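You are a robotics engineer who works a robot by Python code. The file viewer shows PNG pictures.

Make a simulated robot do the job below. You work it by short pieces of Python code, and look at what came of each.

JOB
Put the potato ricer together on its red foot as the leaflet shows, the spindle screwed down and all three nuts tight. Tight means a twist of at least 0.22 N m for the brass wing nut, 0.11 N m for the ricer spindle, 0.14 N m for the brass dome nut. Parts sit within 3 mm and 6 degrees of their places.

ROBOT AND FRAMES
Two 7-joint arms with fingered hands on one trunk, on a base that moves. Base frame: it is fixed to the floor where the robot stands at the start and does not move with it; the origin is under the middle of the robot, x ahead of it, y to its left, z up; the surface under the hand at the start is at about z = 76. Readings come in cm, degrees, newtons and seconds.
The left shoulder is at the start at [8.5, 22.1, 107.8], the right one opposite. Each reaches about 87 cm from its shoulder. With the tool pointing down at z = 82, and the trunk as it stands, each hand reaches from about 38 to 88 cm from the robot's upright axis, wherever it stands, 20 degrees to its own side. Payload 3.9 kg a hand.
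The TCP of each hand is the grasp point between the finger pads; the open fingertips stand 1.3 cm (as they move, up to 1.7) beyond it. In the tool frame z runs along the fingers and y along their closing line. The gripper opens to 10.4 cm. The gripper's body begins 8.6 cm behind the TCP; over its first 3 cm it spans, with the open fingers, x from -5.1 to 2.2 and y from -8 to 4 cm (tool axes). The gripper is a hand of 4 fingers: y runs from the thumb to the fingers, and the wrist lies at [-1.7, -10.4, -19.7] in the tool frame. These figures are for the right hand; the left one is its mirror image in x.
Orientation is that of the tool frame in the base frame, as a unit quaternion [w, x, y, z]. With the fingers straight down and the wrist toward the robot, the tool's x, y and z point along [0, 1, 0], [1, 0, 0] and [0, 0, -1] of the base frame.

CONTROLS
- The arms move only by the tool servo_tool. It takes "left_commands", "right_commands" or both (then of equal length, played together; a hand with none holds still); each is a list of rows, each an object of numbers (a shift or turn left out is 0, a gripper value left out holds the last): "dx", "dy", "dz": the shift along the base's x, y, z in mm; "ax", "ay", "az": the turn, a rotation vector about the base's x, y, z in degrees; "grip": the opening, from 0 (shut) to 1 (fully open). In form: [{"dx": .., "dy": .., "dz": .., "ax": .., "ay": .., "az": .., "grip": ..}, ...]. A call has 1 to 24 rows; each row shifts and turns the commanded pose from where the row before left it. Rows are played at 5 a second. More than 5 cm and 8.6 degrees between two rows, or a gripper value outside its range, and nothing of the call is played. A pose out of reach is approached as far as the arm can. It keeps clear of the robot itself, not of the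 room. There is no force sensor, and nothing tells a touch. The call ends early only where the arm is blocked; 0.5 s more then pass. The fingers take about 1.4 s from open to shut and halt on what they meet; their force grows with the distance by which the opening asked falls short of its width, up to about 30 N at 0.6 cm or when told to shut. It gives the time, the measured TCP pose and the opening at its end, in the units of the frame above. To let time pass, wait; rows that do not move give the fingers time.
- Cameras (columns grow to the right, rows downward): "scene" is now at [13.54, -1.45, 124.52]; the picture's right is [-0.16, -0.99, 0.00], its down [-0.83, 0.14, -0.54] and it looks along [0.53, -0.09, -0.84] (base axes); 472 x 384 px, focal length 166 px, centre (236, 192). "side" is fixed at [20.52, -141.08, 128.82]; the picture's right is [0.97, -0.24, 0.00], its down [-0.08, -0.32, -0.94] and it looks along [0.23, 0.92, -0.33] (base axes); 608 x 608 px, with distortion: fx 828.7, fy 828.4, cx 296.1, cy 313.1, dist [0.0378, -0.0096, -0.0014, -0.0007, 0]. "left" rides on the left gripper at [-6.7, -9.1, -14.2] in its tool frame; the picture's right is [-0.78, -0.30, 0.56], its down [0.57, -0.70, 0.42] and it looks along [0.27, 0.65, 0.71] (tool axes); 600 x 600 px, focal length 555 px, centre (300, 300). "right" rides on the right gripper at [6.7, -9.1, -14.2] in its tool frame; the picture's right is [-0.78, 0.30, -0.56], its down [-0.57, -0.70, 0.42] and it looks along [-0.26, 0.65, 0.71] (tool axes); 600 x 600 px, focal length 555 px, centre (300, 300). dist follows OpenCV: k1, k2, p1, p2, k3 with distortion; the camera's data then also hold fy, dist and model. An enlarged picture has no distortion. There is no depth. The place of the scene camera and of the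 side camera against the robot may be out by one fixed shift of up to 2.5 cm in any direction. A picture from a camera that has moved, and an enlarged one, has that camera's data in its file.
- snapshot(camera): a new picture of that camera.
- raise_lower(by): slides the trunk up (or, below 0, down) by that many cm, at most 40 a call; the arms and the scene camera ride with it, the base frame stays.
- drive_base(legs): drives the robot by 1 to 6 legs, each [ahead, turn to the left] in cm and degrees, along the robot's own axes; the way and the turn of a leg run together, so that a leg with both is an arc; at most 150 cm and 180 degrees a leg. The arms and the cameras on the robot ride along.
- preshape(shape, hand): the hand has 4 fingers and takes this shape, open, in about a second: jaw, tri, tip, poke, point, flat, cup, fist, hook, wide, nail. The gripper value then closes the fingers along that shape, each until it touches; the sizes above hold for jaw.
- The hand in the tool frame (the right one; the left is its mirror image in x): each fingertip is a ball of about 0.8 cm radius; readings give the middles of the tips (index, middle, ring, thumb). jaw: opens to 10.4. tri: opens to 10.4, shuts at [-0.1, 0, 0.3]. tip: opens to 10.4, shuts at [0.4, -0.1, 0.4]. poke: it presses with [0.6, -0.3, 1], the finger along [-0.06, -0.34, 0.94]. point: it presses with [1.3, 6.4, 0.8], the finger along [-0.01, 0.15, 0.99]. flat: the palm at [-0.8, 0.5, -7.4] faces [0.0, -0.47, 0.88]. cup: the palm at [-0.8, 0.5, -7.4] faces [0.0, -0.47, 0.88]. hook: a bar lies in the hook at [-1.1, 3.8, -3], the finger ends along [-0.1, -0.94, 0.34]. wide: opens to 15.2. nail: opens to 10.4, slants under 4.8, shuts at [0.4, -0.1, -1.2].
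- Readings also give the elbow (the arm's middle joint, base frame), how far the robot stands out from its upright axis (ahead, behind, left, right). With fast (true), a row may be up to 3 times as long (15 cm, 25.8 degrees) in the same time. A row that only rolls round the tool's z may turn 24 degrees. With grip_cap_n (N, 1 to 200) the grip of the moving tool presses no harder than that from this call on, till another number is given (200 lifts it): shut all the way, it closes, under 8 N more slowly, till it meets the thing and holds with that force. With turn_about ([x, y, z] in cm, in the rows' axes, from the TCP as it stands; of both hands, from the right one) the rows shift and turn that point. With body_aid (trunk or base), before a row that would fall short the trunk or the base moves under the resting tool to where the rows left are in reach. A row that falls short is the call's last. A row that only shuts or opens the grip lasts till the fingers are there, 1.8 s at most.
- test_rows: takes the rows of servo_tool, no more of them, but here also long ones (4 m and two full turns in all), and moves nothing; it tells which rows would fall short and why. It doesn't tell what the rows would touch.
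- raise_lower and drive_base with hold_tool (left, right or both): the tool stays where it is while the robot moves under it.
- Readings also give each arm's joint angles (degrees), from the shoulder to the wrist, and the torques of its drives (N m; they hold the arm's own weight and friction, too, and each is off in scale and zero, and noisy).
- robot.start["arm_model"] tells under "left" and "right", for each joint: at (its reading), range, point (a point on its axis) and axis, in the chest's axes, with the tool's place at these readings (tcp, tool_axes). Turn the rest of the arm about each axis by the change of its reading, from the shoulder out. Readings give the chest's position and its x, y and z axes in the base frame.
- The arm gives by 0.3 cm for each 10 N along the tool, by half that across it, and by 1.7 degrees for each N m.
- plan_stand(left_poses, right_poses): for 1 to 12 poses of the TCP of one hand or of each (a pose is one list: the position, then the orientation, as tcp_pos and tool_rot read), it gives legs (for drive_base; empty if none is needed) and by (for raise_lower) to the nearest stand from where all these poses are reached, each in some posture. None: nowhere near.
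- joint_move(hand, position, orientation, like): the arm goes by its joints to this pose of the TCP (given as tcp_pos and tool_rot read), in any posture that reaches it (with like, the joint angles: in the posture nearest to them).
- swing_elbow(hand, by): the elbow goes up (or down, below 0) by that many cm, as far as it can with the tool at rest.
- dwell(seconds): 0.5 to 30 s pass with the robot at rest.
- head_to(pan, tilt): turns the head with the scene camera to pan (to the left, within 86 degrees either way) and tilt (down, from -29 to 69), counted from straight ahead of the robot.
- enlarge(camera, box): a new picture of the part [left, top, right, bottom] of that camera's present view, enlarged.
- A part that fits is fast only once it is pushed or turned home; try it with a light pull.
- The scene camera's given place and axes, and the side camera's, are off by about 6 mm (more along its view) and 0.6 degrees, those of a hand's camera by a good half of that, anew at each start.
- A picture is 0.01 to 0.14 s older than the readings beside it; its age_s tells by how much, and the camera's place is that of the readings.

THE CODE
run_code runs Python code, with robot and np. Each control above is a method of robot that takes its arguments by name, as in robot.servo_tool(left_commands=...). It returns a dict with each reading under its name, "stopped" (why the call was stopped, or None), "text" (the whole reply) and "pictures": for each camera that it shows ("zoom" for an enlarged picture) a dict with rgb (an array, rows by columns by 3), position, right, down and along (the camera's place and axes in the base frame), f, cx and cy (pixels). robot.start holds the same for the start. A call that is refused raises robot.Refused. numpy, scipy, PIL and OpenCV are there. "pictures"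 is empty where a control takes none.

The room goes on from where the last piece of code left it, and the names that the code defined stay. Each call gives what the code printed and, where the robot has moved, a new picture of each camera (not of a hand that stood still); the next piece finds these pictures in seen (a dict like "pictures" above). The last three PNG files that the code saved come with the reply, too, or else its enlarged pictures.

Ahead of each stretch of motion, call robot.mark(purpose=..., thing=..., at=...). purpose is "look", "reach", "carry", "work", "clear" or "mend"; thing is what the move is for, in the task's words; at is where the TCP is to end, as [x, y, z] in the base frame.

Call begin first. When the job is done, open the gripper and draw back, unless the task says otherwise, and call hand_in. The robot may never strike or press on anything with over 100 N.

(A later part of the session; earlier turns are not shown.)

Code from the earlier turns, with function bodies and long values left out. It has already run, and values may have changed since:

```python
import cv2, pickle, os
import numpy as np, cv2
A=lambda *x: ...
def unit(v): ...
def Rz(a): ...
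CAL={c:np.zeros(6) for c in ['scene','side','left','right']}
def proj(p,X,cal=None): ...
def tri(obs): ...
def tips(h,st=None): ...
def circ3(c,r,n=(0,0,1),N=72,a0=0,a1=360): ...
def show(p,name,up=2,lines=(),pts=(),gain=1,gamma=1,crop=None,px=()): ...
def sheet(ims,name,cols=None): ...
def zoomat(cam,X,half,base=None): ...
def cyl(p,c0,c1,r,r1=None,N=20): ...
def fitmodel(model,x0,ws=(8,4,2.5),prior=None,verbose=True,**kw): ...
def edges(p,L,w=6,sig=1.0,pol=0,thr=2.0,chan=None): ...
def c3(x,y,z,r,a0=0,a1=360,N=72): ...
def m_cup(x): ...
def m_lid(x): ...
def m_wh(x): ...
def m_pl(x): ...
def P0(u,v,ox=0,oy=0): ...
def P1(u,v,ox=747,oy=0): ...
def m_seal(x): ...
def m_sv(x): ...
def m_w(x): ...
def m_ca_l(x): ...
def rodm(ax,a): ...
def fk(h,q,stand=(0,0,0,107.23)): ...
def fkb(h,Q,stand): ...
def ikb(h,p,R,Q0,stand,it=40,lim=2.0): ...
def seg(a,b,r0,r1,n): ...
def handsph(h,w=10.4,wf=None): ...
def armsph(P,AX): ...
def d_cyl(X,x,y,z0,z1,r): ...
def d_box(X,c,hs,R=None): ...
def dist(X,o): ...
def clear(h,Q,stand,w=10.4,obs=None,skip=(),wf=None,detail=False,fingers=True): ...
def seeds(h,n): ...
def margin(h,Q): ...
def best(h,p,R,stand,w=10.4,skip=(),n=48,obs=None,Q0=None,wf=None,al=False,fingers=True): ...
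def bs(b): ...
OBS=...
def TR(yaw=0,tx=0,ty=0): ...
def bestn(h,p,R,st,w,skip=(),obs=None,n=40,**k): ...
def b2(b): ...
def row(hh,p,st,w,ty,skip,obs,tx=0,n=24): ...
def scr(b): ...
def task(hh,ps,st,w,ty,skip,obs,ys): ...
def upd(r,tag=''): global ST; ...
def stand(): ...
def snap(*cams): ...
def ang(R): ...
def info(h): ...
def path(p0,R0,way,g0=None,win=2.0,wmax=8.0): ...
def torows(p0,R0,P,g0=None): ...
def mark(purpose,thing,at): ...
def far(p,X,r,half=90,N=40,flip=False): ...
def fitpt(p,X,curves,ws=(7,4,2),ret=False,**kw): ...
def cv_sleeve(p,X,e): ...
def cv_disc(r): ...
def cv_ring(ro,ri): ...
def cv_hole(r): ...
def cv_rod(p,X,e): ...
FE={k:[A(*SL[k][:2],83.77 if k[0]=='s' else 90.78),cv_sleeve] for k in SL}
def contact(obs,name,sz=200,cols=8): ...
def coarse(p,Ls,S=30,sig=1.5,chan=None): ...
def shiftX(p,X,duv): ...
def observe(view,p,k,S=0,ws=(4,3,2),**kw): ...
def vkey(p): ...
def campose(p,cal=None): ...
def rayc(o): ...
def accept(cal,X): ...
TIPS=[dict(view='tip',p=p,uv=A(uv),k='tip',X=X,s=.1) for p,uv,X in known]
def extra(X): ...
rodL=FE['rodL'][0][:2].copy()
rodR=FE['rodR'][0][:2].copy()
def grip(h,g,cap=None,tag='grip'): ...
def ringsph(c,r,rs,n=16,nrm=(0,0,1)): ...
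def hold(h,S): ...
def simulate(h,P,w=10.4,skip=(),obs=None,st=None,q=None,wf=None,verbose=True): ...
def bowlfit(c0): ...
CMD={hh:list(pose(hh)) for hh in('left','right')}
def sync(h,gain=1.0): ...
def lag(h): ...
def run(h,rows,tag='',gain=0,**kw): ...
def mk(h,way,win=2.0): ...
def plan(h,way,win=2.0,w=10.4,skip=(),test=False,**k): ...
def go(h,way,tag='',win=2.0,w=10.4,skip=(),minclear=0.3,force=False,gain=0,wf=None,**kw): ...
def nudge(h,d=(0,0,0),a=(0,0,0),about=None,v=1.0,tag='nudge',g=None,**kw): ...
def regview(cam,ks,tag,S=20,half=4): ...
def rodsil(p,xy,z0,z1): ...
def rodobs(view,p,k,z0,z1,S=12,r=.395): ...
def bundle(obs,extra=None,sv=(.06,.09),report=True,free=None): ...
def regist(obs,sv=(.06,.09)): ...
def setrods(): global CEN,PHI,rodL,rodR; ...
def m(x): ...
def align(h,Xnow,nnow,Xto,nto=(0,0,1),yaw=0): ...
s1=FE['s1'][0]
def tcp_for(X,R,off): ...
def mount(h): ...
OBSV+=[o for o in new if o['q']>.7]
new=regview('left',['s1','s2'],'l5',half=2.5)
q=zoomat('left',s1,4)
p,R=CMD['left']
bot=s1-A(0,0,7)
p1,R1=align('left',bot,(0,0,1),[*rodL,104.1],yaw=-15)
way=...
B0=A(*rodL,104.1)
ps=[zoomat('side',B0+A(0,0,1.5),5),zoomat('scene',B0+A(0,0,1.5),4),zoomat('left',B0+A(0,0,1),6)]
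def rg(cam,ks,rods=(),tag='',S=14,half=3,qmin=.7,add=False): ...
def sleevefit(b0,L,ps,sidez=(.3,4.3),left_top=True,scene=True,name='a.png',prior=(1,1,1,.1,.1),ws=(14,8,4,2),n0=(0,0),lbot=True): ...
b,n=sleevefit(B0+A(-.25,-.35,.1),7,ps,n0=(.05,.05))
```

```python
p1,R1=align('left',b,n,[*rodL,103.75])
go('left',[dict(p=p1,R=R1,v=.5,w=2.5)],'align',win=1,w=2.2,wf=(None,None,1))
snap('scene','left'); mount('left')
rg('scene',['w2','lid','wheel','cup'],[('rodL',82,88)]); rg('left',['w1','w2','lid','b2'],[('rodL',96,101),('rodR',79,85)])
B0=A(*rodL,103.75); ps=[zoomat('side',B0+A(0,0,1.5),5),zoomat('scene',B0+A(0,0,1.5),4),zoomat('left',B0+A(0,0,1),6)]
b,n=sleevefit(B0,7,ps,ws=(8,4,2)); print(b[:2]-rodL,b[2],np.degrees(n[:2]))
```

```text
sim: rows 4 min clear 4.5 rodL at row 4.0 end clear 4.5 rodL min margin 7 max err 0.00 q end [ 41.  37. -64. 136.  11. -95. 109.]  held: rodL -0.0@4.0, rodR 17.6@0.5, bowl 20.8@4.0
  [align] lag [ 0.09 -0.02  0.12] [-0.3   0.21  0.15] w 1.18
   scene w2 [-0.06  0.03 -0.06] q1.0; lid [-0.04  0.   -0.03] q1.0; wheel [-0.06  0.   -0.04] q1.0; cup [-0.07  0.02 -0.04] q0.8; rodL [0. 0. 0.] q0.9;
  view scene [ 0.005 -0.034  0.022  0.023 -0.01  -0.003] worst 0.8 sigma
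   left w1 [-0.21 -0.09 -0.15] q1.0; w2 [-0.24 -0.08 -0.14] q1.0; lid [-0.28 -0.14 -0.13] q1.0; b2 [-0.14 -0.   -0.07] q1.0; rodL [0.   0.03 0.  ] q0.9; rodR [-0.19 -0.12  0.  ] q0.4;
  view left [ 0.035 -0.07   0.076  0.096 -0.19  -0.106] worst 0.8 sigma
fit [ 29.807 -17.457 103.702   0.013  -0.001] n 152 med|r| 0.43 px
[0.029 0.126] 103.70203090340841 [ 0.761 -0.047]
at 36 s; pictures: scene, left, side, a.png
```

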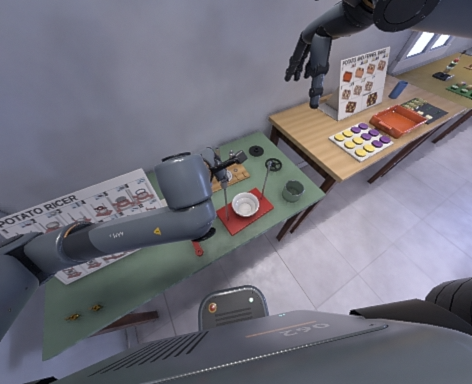

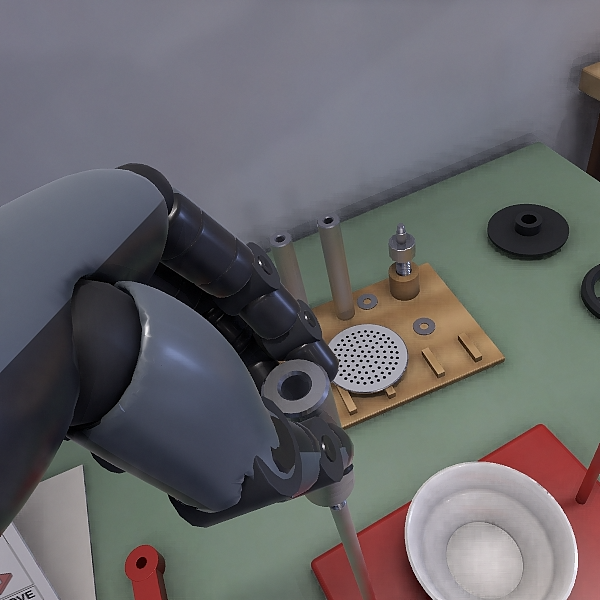

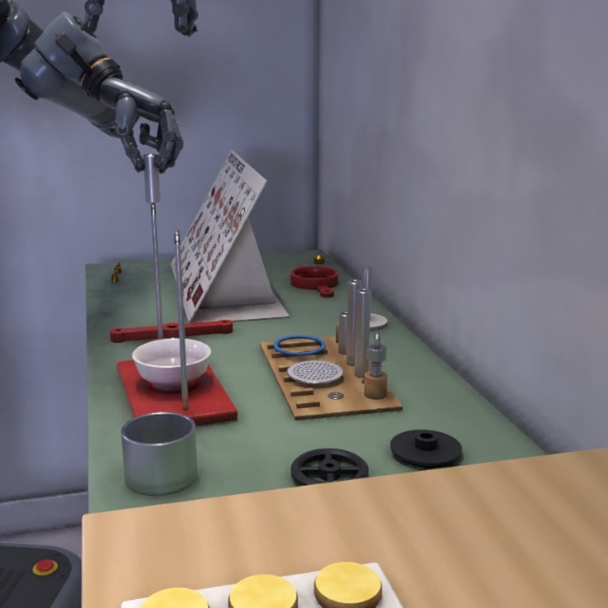

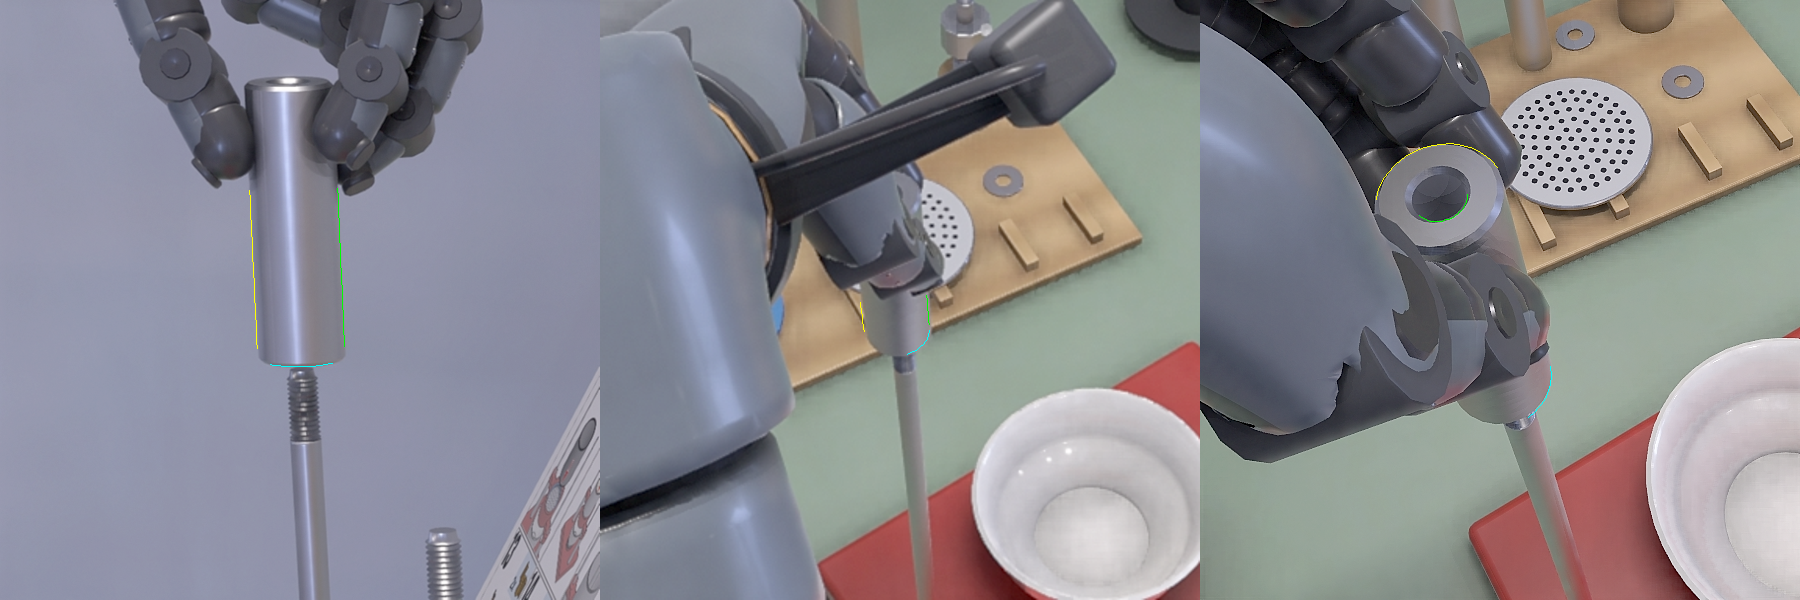

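```python
p1,R1=align('left',b,n,[*rodL,103.62])
go('left',[dict(p=p1,R=R1,T=1),dict(p=p1-A(0,0,2.6),v=.7)],'start',win=1,w=2.2,wf=(None,None,1)); info('left')
snap('scene','left'); mount('left')
rg('left',['w1','w2','lid','b2'],[('rodL',93,98),('rodR',79,83)],'l7',add=True)
B0=A(*rodL,101.05); ps=[zoomat('side',B0+A(0,0,1.5),5),zoomat('scene',B0+A(0,0,1.5),4),zoomat('left',B0+A(0,0,1),6)]
b,n=sleevefit(B0,7,ps,ws=(8,4,2)); print(b[:2]-rodL,b[2],np.degrees(n[:2]))
```

```text
sim: rows 6 min clear 2.0 rodL at row 6.0 end clear 2.0 rodL min margin 8 max err 0.00 q end [ 39.  38. -67. 134.   6. -91. 110.]  held: rodL -1.3@5.0, rodR 17.6@6.0, bowl 18.2@6.0
  [start] lag [ 0.09 -0.05  0.01] [-0.15 -0.01  0.21] w 1.11
left t=37.6 tcp [ 29.71 -17.67 106.68] yaw -4.8 z [ 0.015 -0.437 -0.9  ] w 1.11 tri 
   q [39.6, 37.7, -67.3, 133.8, 6.0, -91.5, 110.4] el [26.12, 26.15, 112.97] chest z 130.35 
   tips [[-0.82, 1.12, 0.29], [1.13, 1.42, 0.32], [2.98, -0.48, -6.48], [-0.04, -1.62, 0.3]] tq [10.17, 0.84, 5.29, 4.89, -1.55, 0.47, 0.12]
   left w1 [-0.03  0.12 -0.07] q1.0; w2 [-0.03  0.11 -0.07] q1.0; lid [-0.01  0.1  -0.08] q0.9; b2 [-0.03  0.07  0.01] q1.0; rodL [0.01 0.1  0.  ] q1.0; rodR [ 0.05  0.03 -0.  ] q0.4;
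  view left [ 0.061 -0.044 -0.03   0.046  0.011 -0.019] worst 0.6 sigma
fit [ 29.797 -17.586 101.279  -0.04   -0.001] n 100 med|r| 0.35 px
[ 0.019 -0.003] 101.2790989316245 [-2.316 -0.052]
at 38 s; pictures: scene, left, side, a.png
```

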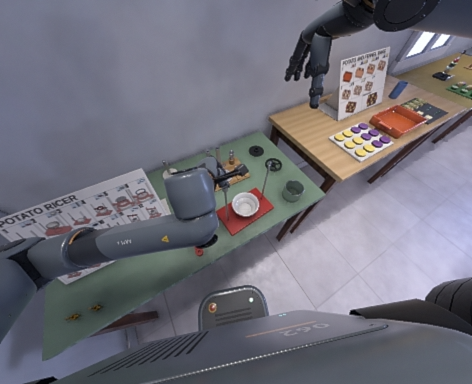

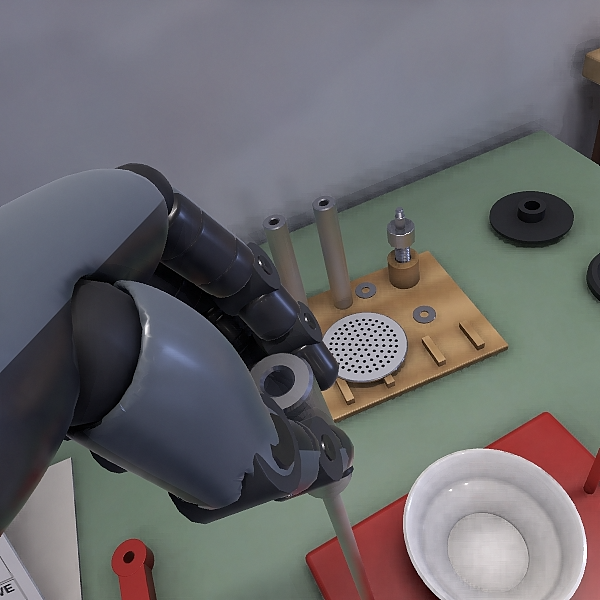

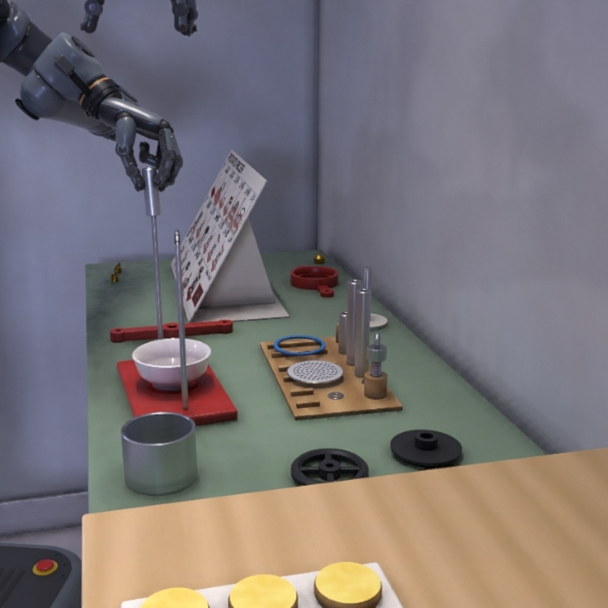

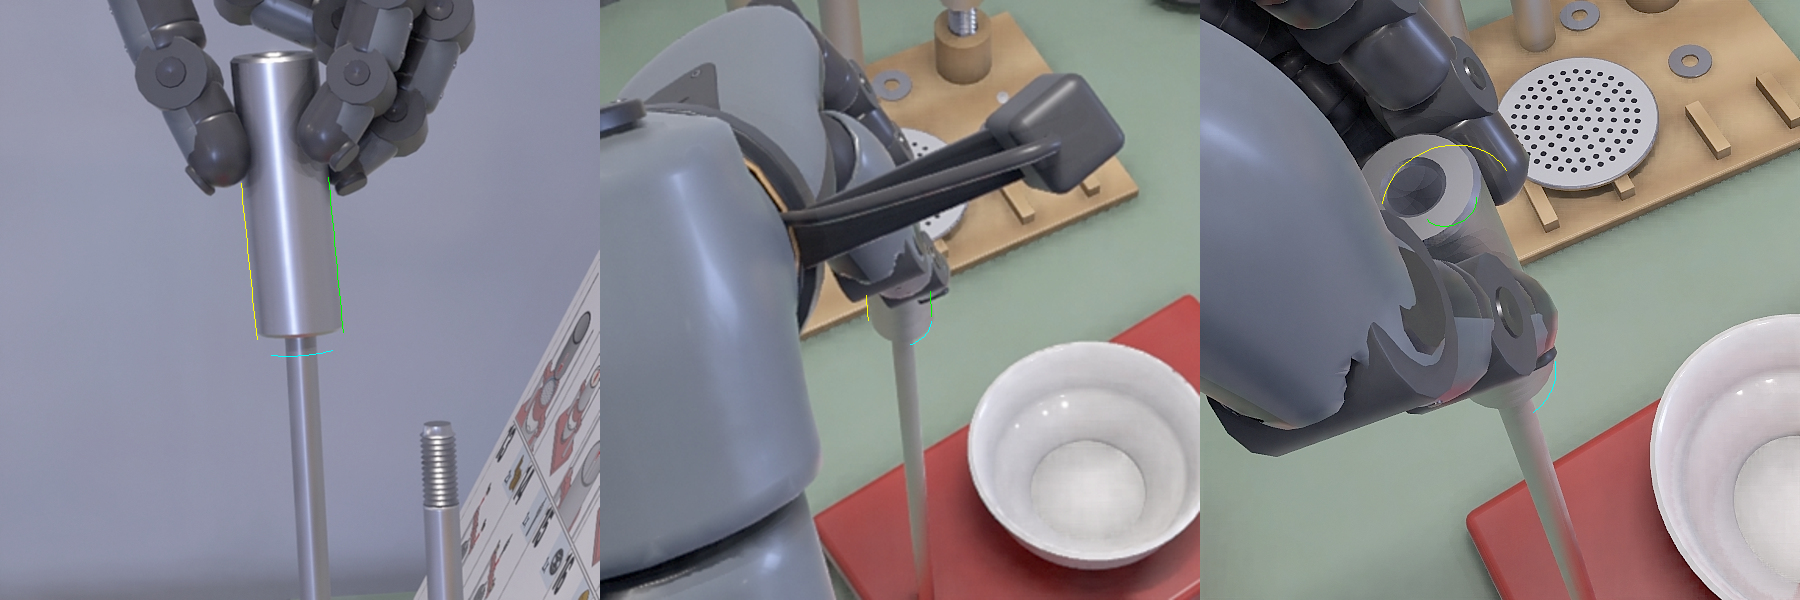

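```python
b,n=sleevefit(A(*rodL,101.72),7,ps,ws=(10,6,3,2),n0=(-.035,.04)); print(b[:2]-rodL,b[2],np.degrees(n[:2]))
for o in [rodobs('t',zoomat('side',A(*rodL,98),4),'rodL',95,101),rodobs('t',zoomat('side',A(*rodR,98),4),'rodR',95,101),rodobs('t',zoomat('scene',A(*rodL,96),4),'rodL',92,97)]: print(o['k'],o['d'],o['q'])
print(tips('left')-b, lag('left'))
```

```text
fit [ 29.744 -17.628 101.79   -0.018   0.068] n 119 med|r| 0.47 px
[-0.034 -0.045] 101.78972678227237 [-1.048  3.898]
rodL [ 0.003 -0.     0.   ] 0.9583333333333334
rodR [ 0.004 -0.     0.   ] 0.6875
rodL [0.006 0.013 0.   ] 0.7083333333333334
[[ 1.002 -0.997  5.048]
 [ 1.497  0.711  4.194]
 [-0.307  5.497  9.401]
 [-1.645 -0.073  4.545]] (array([ 0.09 , -0.048,  0.008]), array([-0.146, -0.015,  0.205]))
at 38 s; pictures: a.png
```

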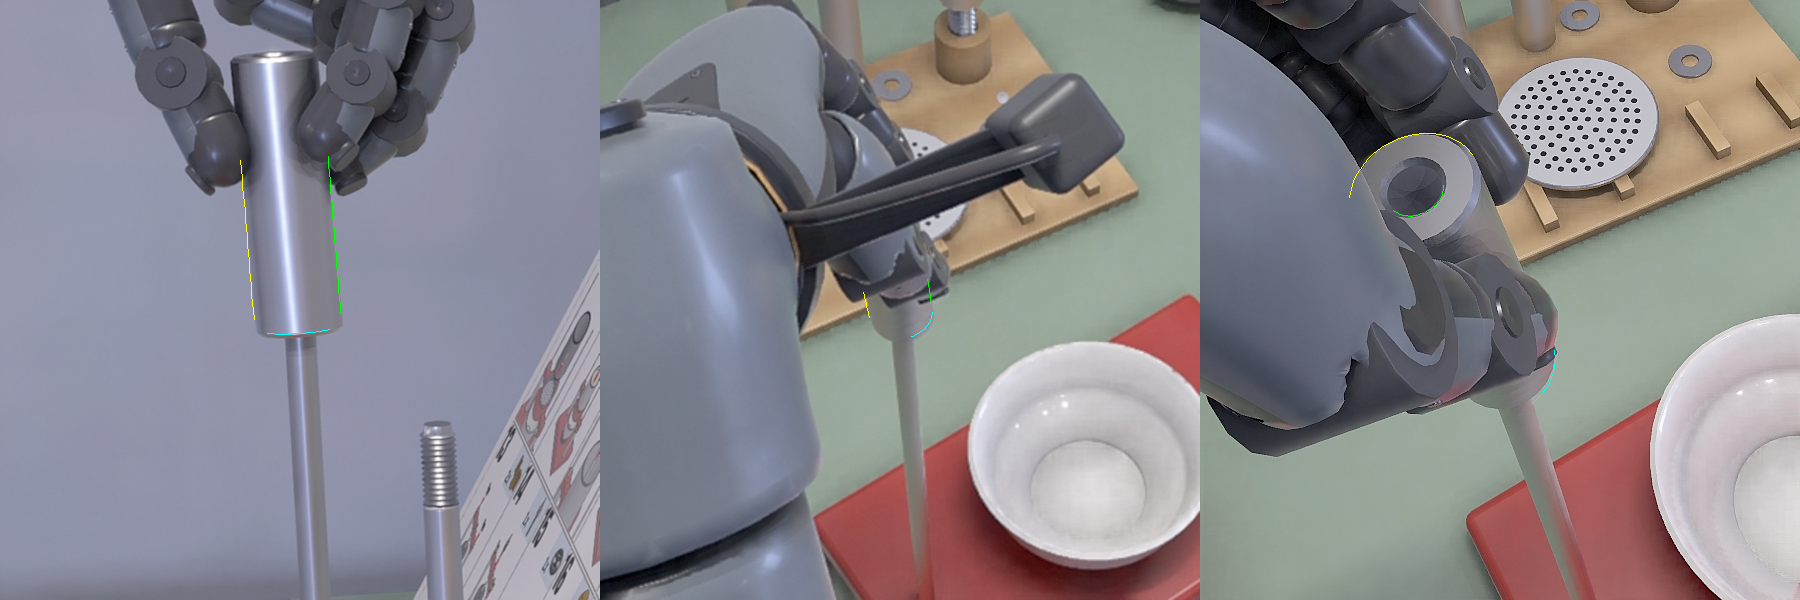

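```python
nudge('left',(.08,-.3,.08),v=.2,grip_cap_n=6)
snap('scene','left'); rg('left',['w1','w2','lid','b2'],[('rodL',93,98)])
B0=A(*rodL,101.8); ps=[zoomat('side',B0+A(0,0,1.5),5),zoomat('scene',B0+A(0,0,1.5),4),zoomat('left',B0+A(0,0,1),6)]
b,n=sleevefit(B0,7,ps,ws=(10,6,3,2)); print(b[:2]-rodL,b[2],np.degrees(n[:2])); info('left')
```

```text
[nudge] lag [ 0.06 -0.01  0.03] [-0.15  0.12  0.09] w 1.2
   left w1 [-0.14  0.   -0.13] q1.0; w2 [-0.15  0.   -0.11] q1.0; lid [-0.16 -0.04 -0.12] q0.9; b2 [-0.11  0.01 -0.05] q1.0; rodL [0.01 0.06 0.  ] q0.9;
  view left [ 0.046 -0.071  0.017  0.079 -0.112 -0.045] worst 0.9 sigma
fit [ 29.885 -17.647 101.831  -0.034   0.01 ] n 88 med|r| 0.47 px
[ 0.107 -0.064] 101.8314272505659 [-1.965  0.554]
left t=38.4 tcp [ 29.76 -17.93 106.78] yaw -4.9 z [ 0.012 -0.437 -0.899] w 1.2 tri 
   q [40.0, 37.2, -67.0, 133.3, 6.5, -91.6, 110.2] el [26.19, 25.72, 113.33] chest z 130.35 
   tips [[-0.84, 1.24, 0.42], [1.09, 1.42, 0.43], [2.98, -0.48, -6.48], [-0.04, -1.62, 0.3]] tq [10.64, 0.53, 5.29, 5.49, -1.61, 0.55, 0.2]
at 38 s; pictures: scene, left, side, a.png
```

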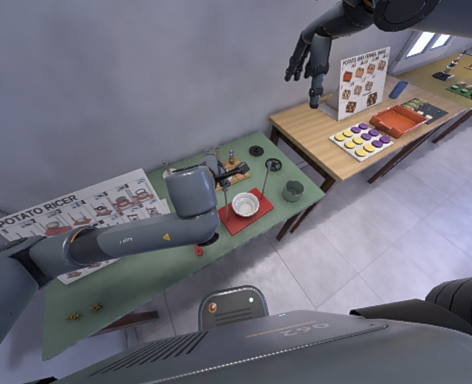

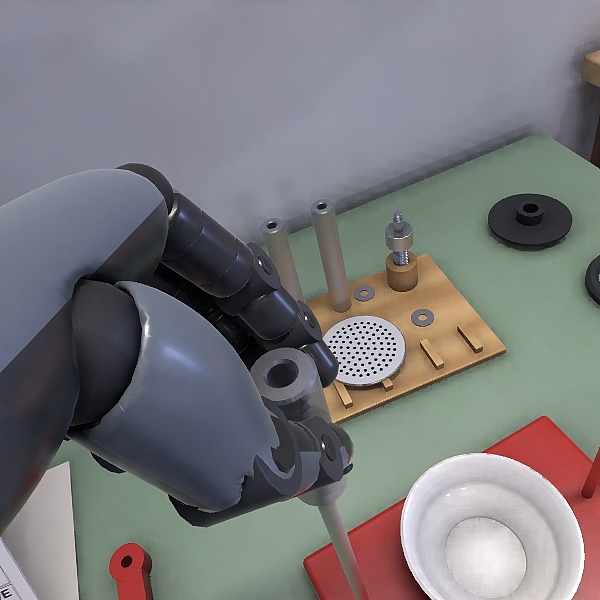

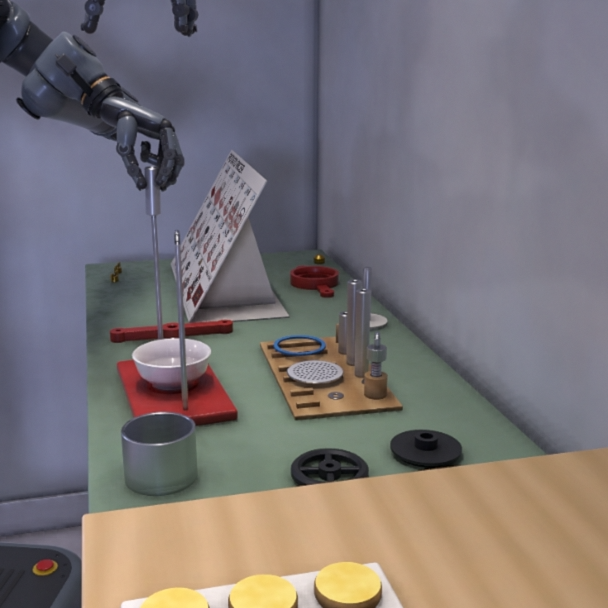

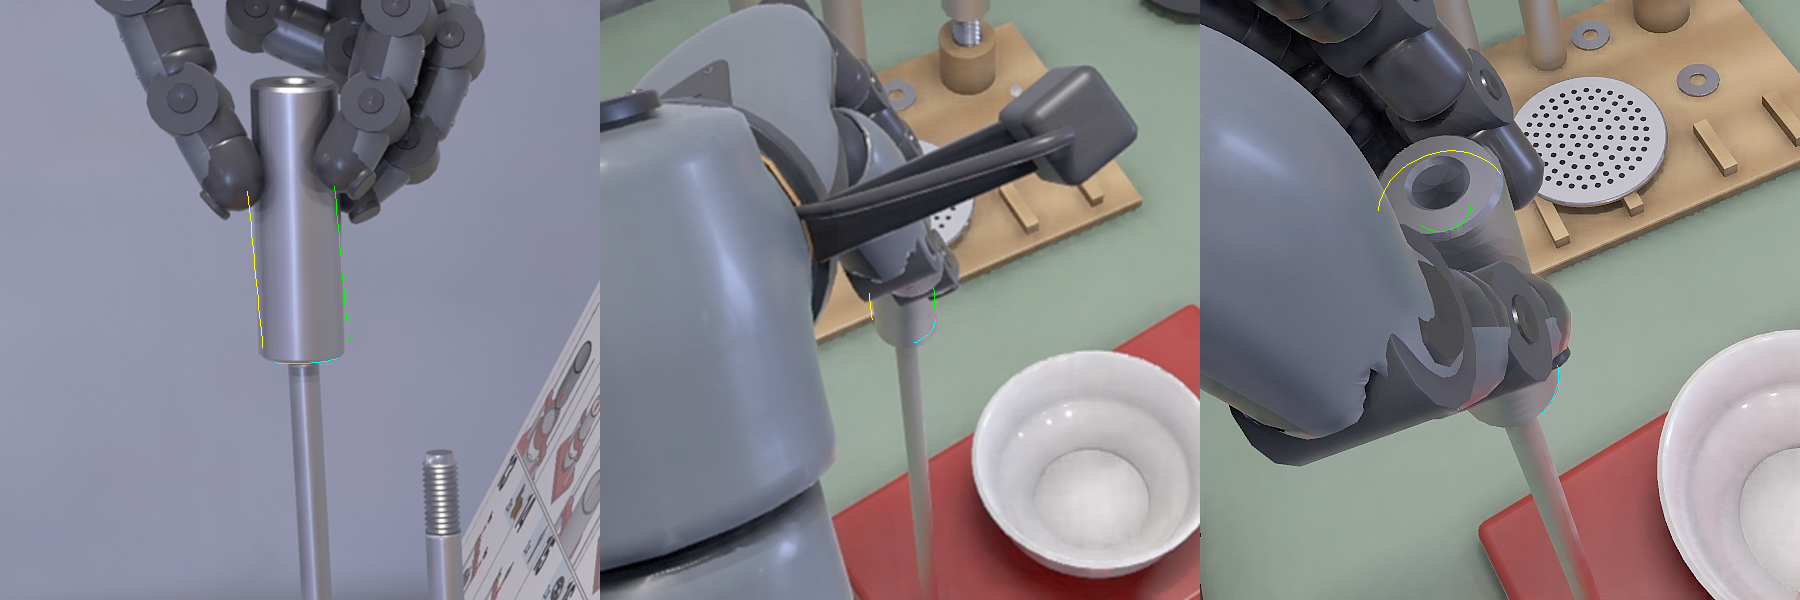

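```python
def quality(M,**kw):
    s=0;n=0
    for m in M:
        e,nn,ok=edges(m[0],m[1],2.,**dict(kw,**(m[2] if len(m)>2 else {}))); r=np.abs(((proj(m[0],m[1])-e)*nn).sum(1)); s+=(ok*np.exp(-(r/.6)**2)).sum(); n+=len(r)
    return s/n
def fitms(model,x0,spread,n=14,ws=(8,4,2),prior=None,**kw):
    rs=np.random.RandomState(0); out=[]; x0=np.array(x0,float)
    for i in range(n):
        c=x0 if i<n*.6 else max(out,key=lambda t:t[0])[1]
        x=fitmodel(model,c+(i>0)*rs.randn(len(x0))*np.asarray(spread)*(1 if i<n*.6 else .5),ws=ws,prior=prior,verbose=False,**kw); out.append((quality(model(x),**kw),x))
    out.sort(key=lambda t:-t[0]); print('  fit',out[0][1],'q',['%.2f'%o[0] for o in out[:4]]); return out[0][1]
def near(p,c,r,n,a0,a1,N=20):
    d=campose(p)[0]-c; a=np.degrees(np.arctan2(d[1],d[0])); return circ3(c,r,n,N=N,a0=a+a0,a1=a+a1)
def show3(M,ps,name='a.png',H=600,extra=()):
    ims=[]
    for q in ps:
        s=q['rgb'].shape; ims.append(show(q,None,H/s[0],[mm[1] for mm in M if mm[0] is q]+list(extra),gamma=.7,crop=(44,0,428,384) if s[1]==472 else None))
    sheet(ims,name)
def sleevefit(b0,L,ps,sidez=(.3,3.8),scene=True,name='a.png',n0=(0,0),lbot=True,sp=.2):
    sd,sc_,lf=ps
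    def m(x):
        b=A(*x[:3]); n=unit(A(x[3],x[4],1)); M=[(sd,q) for q in cyl(sd,b+n*sidez[0],b+n*sidez[1],1.095)]
        M.append((sd,near(sd,b,1.0,n,-50,50,10)))
        if scene: M+=[(sc_,q) for q in cyl(sc_,b+n*.2,b+n*1.5,1.095,N=8)]+[(sc_,near(sc_,b+n*.08,1.095,n,15,80,10))]
        M+=[(lf,near(lf,b+n*L,.56,n,-60,120)),(lf,near(lf,b+n*(L-.08),1.095,n,100,240))]
        if lbot: M.append((lf,near(lf,b+n*.08,1.095,n,15,80,10)))
        return M
    x=fitms(m,[*b0,*n0],[sp,sp,sp,.2*sp,.2*sp],prior=(1,1,1,.1,.1)); show3(m(x),ps,name)
    return x[:3],unit(A(x[3],x[4],1))
b,n=sleevefit(B0,7,ps); print(b[:2]-rodL,b[2],np.degrees(n[:2]))
```

```text
fit [ 29.757 -17.405 101.77    0.032   0.039] q ['0.38', '0.38', '0.38', '0.38']
[-0.022  0.178] 101.77049365098536 [1.855 2.239]
at 38 s; pictures: a.png
```

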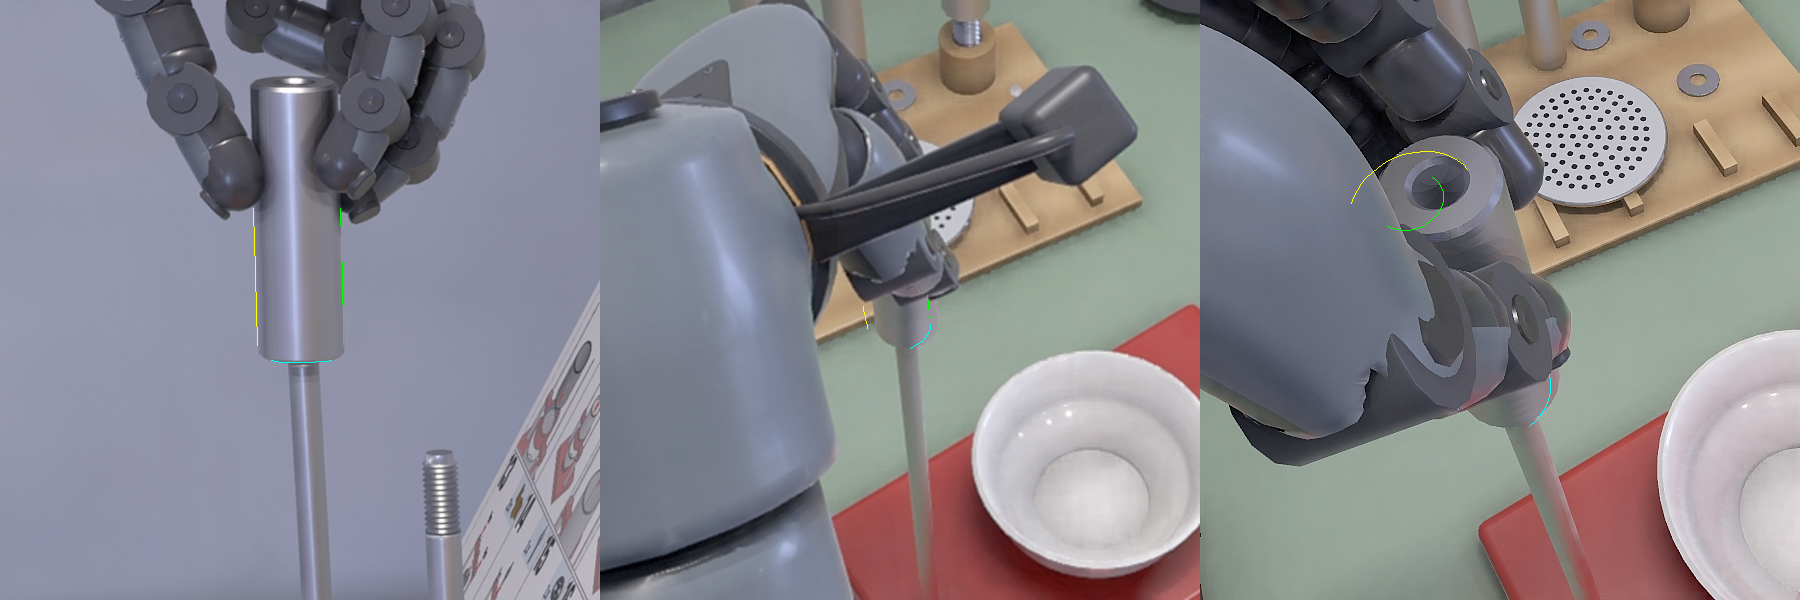

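```python
def U(p,u,v,i=0,H=600):
    s=p['rgb'].shape; k=s[0]/H; return ((u-i*H)*k+(44 if s[1]==472 else 0),v*k)
top=tri([(ps[0],U(ps[0],294,85)),(ps[2],U(ps[2],1437,181,2))]); bot=tri([(ps[0],U(ps[0],301,354)),(ps[1],U(ps[1],905,318,1))]); print(top,bot,np.linalg.norm(top[0]-bot[0]))
nn=unit(top[0]-bot[0])
b,n=sleevefit(bot[0],7,ps,n0=nn[:2],sp=.06); print(b[:2]-rodL,b[2],np.degrees(n[:2]))
```

```text
(array([ 30.009, -17.66 , 108.83 ]), [0.08646379573680318, 0.08646379573677292]) (array([ 29.783, -17.656, 101.932]), [0.06526382086413648, 0.0652638208641336]) 6.902067675957274
  fit [ 29.692 -17.664 101.856   0.055   0.003] q ['0.47', '0.46', '0.46', '0.46']
[-0.087 -0.081] 101.8564509334011 [3.123 0.156]
at 38 s; pictures: a.png
```

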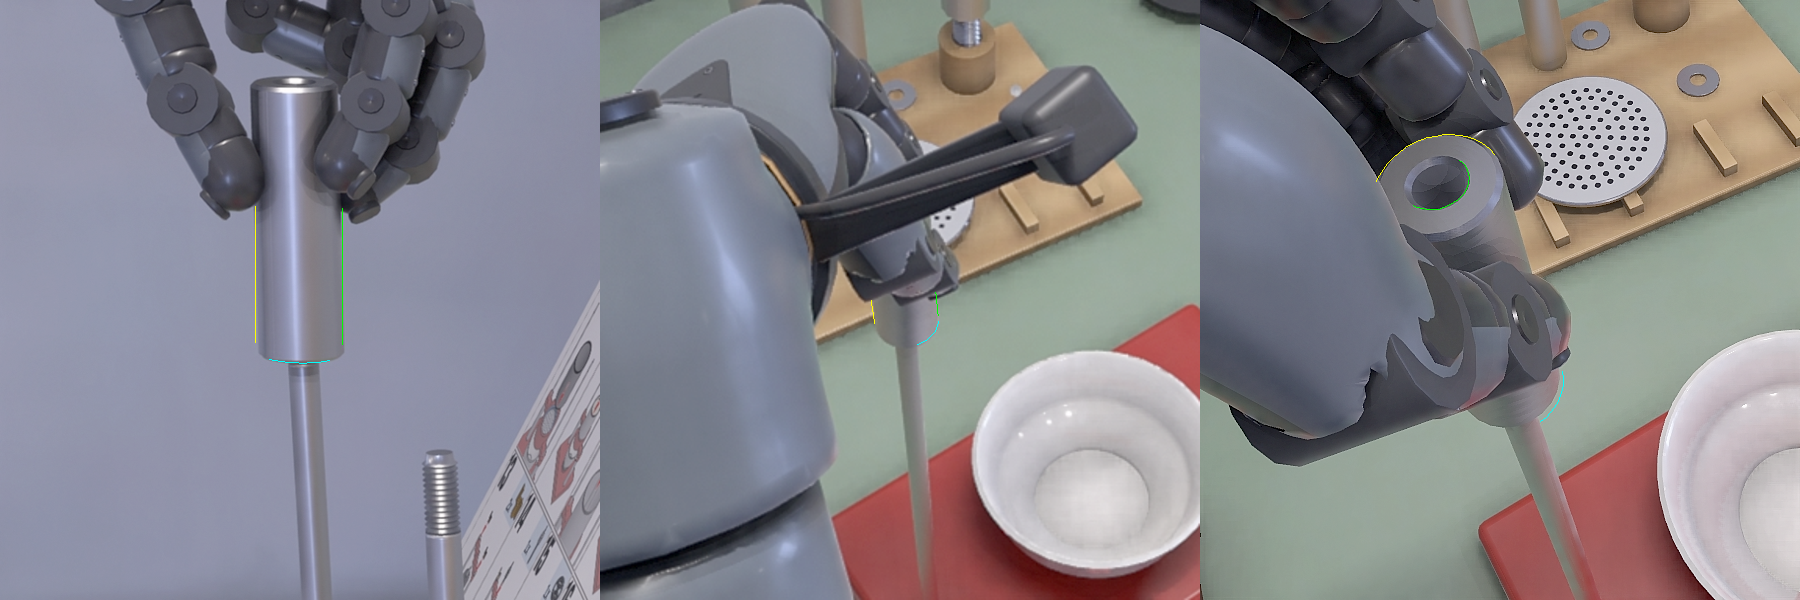

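```python
FE['h1']=[top[0].copy(),lambda p,X,e:[near(p,X,.56+e*.5,(0,0,1),-60,120),near(p,X-A(0,0,.08),1.095+e,(0,0,1),100,240)]]
o1=observe('l8',ps[2],'h1',S=16)
FE['h1'][1]=lambda p,X,e:[near(p,X-A(0,0,.05),1.05+e,(0,0,1),120,240,12)]+cyl(p,X-A(0,0,1.6),X-A(0,0,.3),1.095+e,N=14)
o2=observe('side',zoomat('side',top[0],3),'h1',S=12)
ob=rg('left',['w1','w2','lid','b2','l2'],[('rodL',93,98),('rodL',84,88)],'l8')
contact([o1,o2]+new+ob,'b.png',160,10)
OBSV+=[o1,o2]+new+ob
cal,X=bundle(OBSV+TIPS,extra); accept(cal,X); setrods(); print(CAL[vkey(ps[2])])
```

```text
left w1 [-0.01  0.01 -0.01] q1.0; w2 [-0.01 -0.   -0.01] q1.0; lid [ 0.01 -0.01  0.01] q1.0; b2 [ 0.   -0.01 -0.  ] q1.0; l2 [0.02 0.02 0.01] q0.7; rodL [0.   0.02 0.  ] q0.9; rodL [0. 0. 0.] q0.7;
  view left [ 0.046 -0.071  0.017  0.078 -0.111 -0.041] worst 0.8 sigma
scene [-0.166 -0.211  0.755  0.527  0.3    0.128]
side [ 0.087  0.056 -0.623  0.277 -0.217  0.008]
left [-0.064  0.08  -0.469  0.249 -0.28   0.094]
right [ 0.077 -0.068 -0.017 -0.003 -0.207 -0.102]
shift [ 0.944 -1.29  -0.837]
views 14 rms [0.027 0.022 0.027 0.036 0.04  0.019]
b0 [23.51 -1.21 77.84] | b2 [42.53 -1.29 77.85] | bowl [25.56 10.16 81.16] | cup [ 26.62 -51.39  82.83] | ear [66.59 15.21 76.99] | h1 [ 29.92 -17.65 108.9 ] | l1 [ 59.94 -23.69  90.88] | l2 [ 59.77 -28.7   90.88] | lid [ 60.52 -53.46  77.18] | pl [68.8  -3.64 76.96] | ring [ 30.57 -27.04  78.36] | rodL [ 29.78 -17.56 103.44] | rodR [ 31.36 -36.52 103.46] | s1 [ 60.26 -13.7   83.87] | s2 [ 60.1  -18.69  83.87] | seal [ 52.94 -16.02  78.03] | sieve [ 52.54 -27.71  77.95] | w1 [ 60.12 -31.64  77.05] | w2 [ 53.69 -35.3   77.05] | wheel [ 46.83 -55.97  77.49]
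max moved 0.09 rms 0.027 big: [('side', 'rodL', (-0.01, -0.09))]
[ 0.023 -0.033  0.006  0.063 -0.062 -0.003]
at 38 s; pictures: b.png
```

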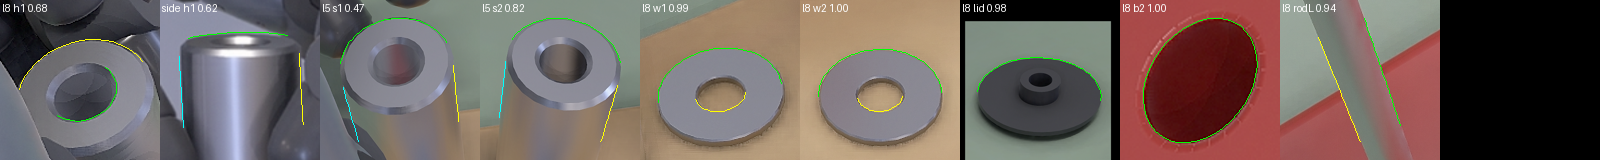

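```python
b,n=sleevefit(A(*rodL,101.87)+A(0,-.07,0),7,ps,n0=(.02,0),sp=.04,name='b.png'); print(b[:2]-rodL,b[2],np.degrees(n[:2]))
nudge('left',(-.05,.05,-.8),v=.3)
snap('scene','left'); rg('left',['w1','w2','lid','b2'],[('rodL',93,98)])
B0=A(*rodL,101.1); ps=[zoomat('side',B0+A(0,0,1.5),5),zoomat('scene',B0+A(0,0,1.5),4),zoomat('left',B0+A(0,0,1),6)]
b,n=sleevefit(B0,7,ps,n0=n[:2],sp=.1); print(b[:2]-rodL,b[2],np.degrees(n[:2])); os.remove('b.png')
```

```text
fit [ 29.732 -17.596 101.837   0.035  -0.005] q ['0.49', '0.49', '0.49', '0.49']
[-0.045 -0.035] 101.83676334241814 [ 1.989 -0.285]
  [nudge] lag [ 0.12  0.05 -0.04] [-0.15 -0.01  0.21] w 1.25
   left w1 [-0.03  0.11 -0.06] q1.0; w2 [-0.03  0.1  -0.06] q1.0; lid [-0.01  0.09 -0.09] q1.0; b2 [-0.03  0.07  0.01] q1.0; rodL [0.01 0.1  0.  ] q1.0;
  view left [ 0.058 -0.042 -0.024  0.046  0.013 -0.028] worst 0.6 sigma
  fit [ 29.741 -17.567 101.056  -0.004   0.021] q ['0.53', '0.47', '0.47', '0.47']
[-0.036 -0.006] 101.05614424452962 [-0.215  1.206]
at 39 s; pictures: scene, left, side, a.png
```

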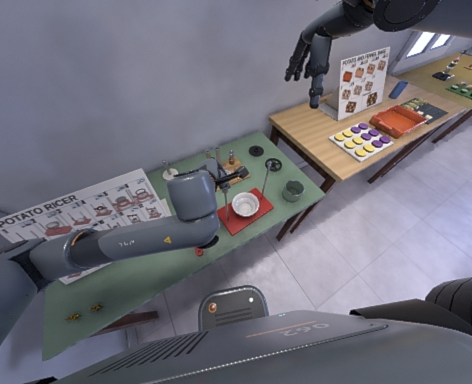

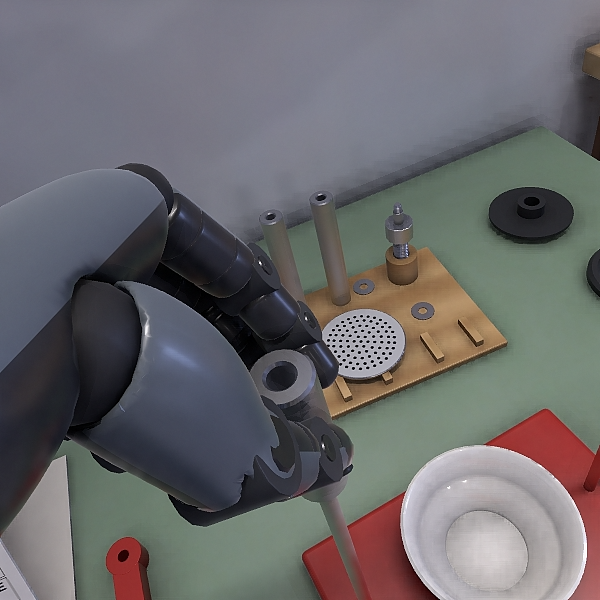

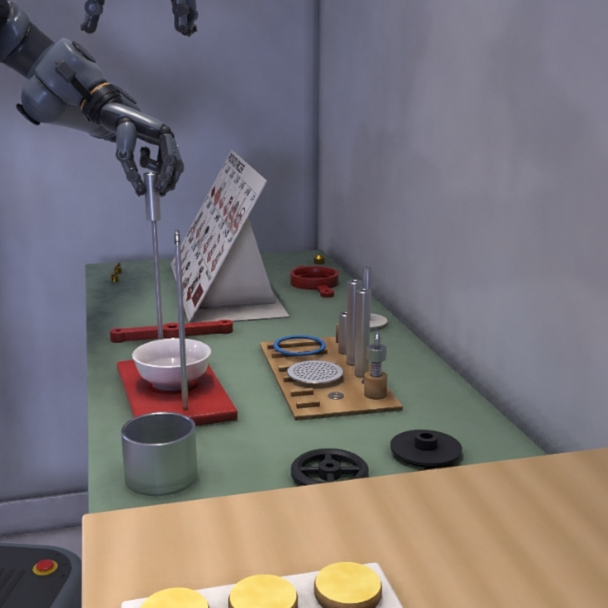

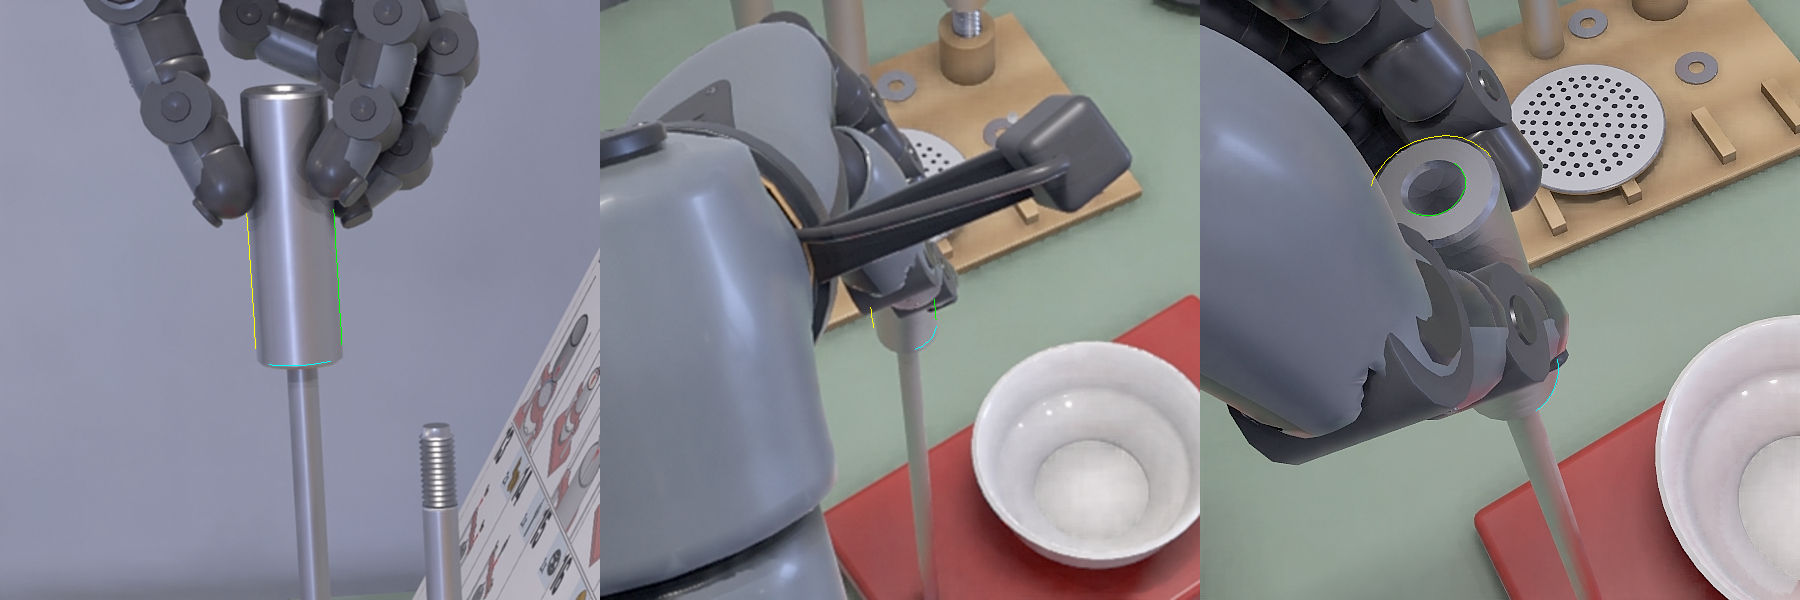

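```python
p,R=CMD['left']; hold('left',None)
go('left',[dict(p=p+A(0,-.06,-4),v=1.2),dict(p=p+A(0,-.06,-21.5),v=1.8),dict(p=p+A(0,-.06,-23.0),v=.7)],'slide',win=1.5,w=2.2,wf=(None,None,1),skip=('rodL',),minclear=0); info('left')
snap('scene','left')
B0=A(*rodL,78); ps=[zoomat('side',B0+A(0,0,3),6),zoomat('scene',B0+A(0,0,3),6),zoomat('left',B0+A(0,0,5),6)]
show3([],ps,extra=[circ3(B0,1.09),circ3(B0+A(0,0,7),1.09)])
```

```text
sim: rows 17 min clear 1.4 rodL at row 14.0 end clear 1.4 rodL min margin 11 max err 0.01 q end [ 28.  32. -83. 100. -18. -62. 125.] 
  [slide] lag [0.01 0.   0.02] [-0.24  0.05  0.1 ] w 1.23
left t=43.4 tcp [ 29.66 -17.93  82.97] yaw -4.9 z [ 0.013 -0.438 -0.899] w 1.23 tri 
   q [27.8, 32.4, -83.0, 100.4, -18.1, -62.2, 125.4] el [20.55, 26.5, 107.78] chest z 130.29 
   tips [[-0.84, 1.24, 0.42], [1.09, 1.42, 0.43], [2.98, -0.48, -6.48], [-0.04, -1.62, 0.3]] tq [8.75, -0.6, 3.66, 6.72, -1.24, 0.25, 0.14]
at 43 s; pictures: scene, left, side, a.png
```

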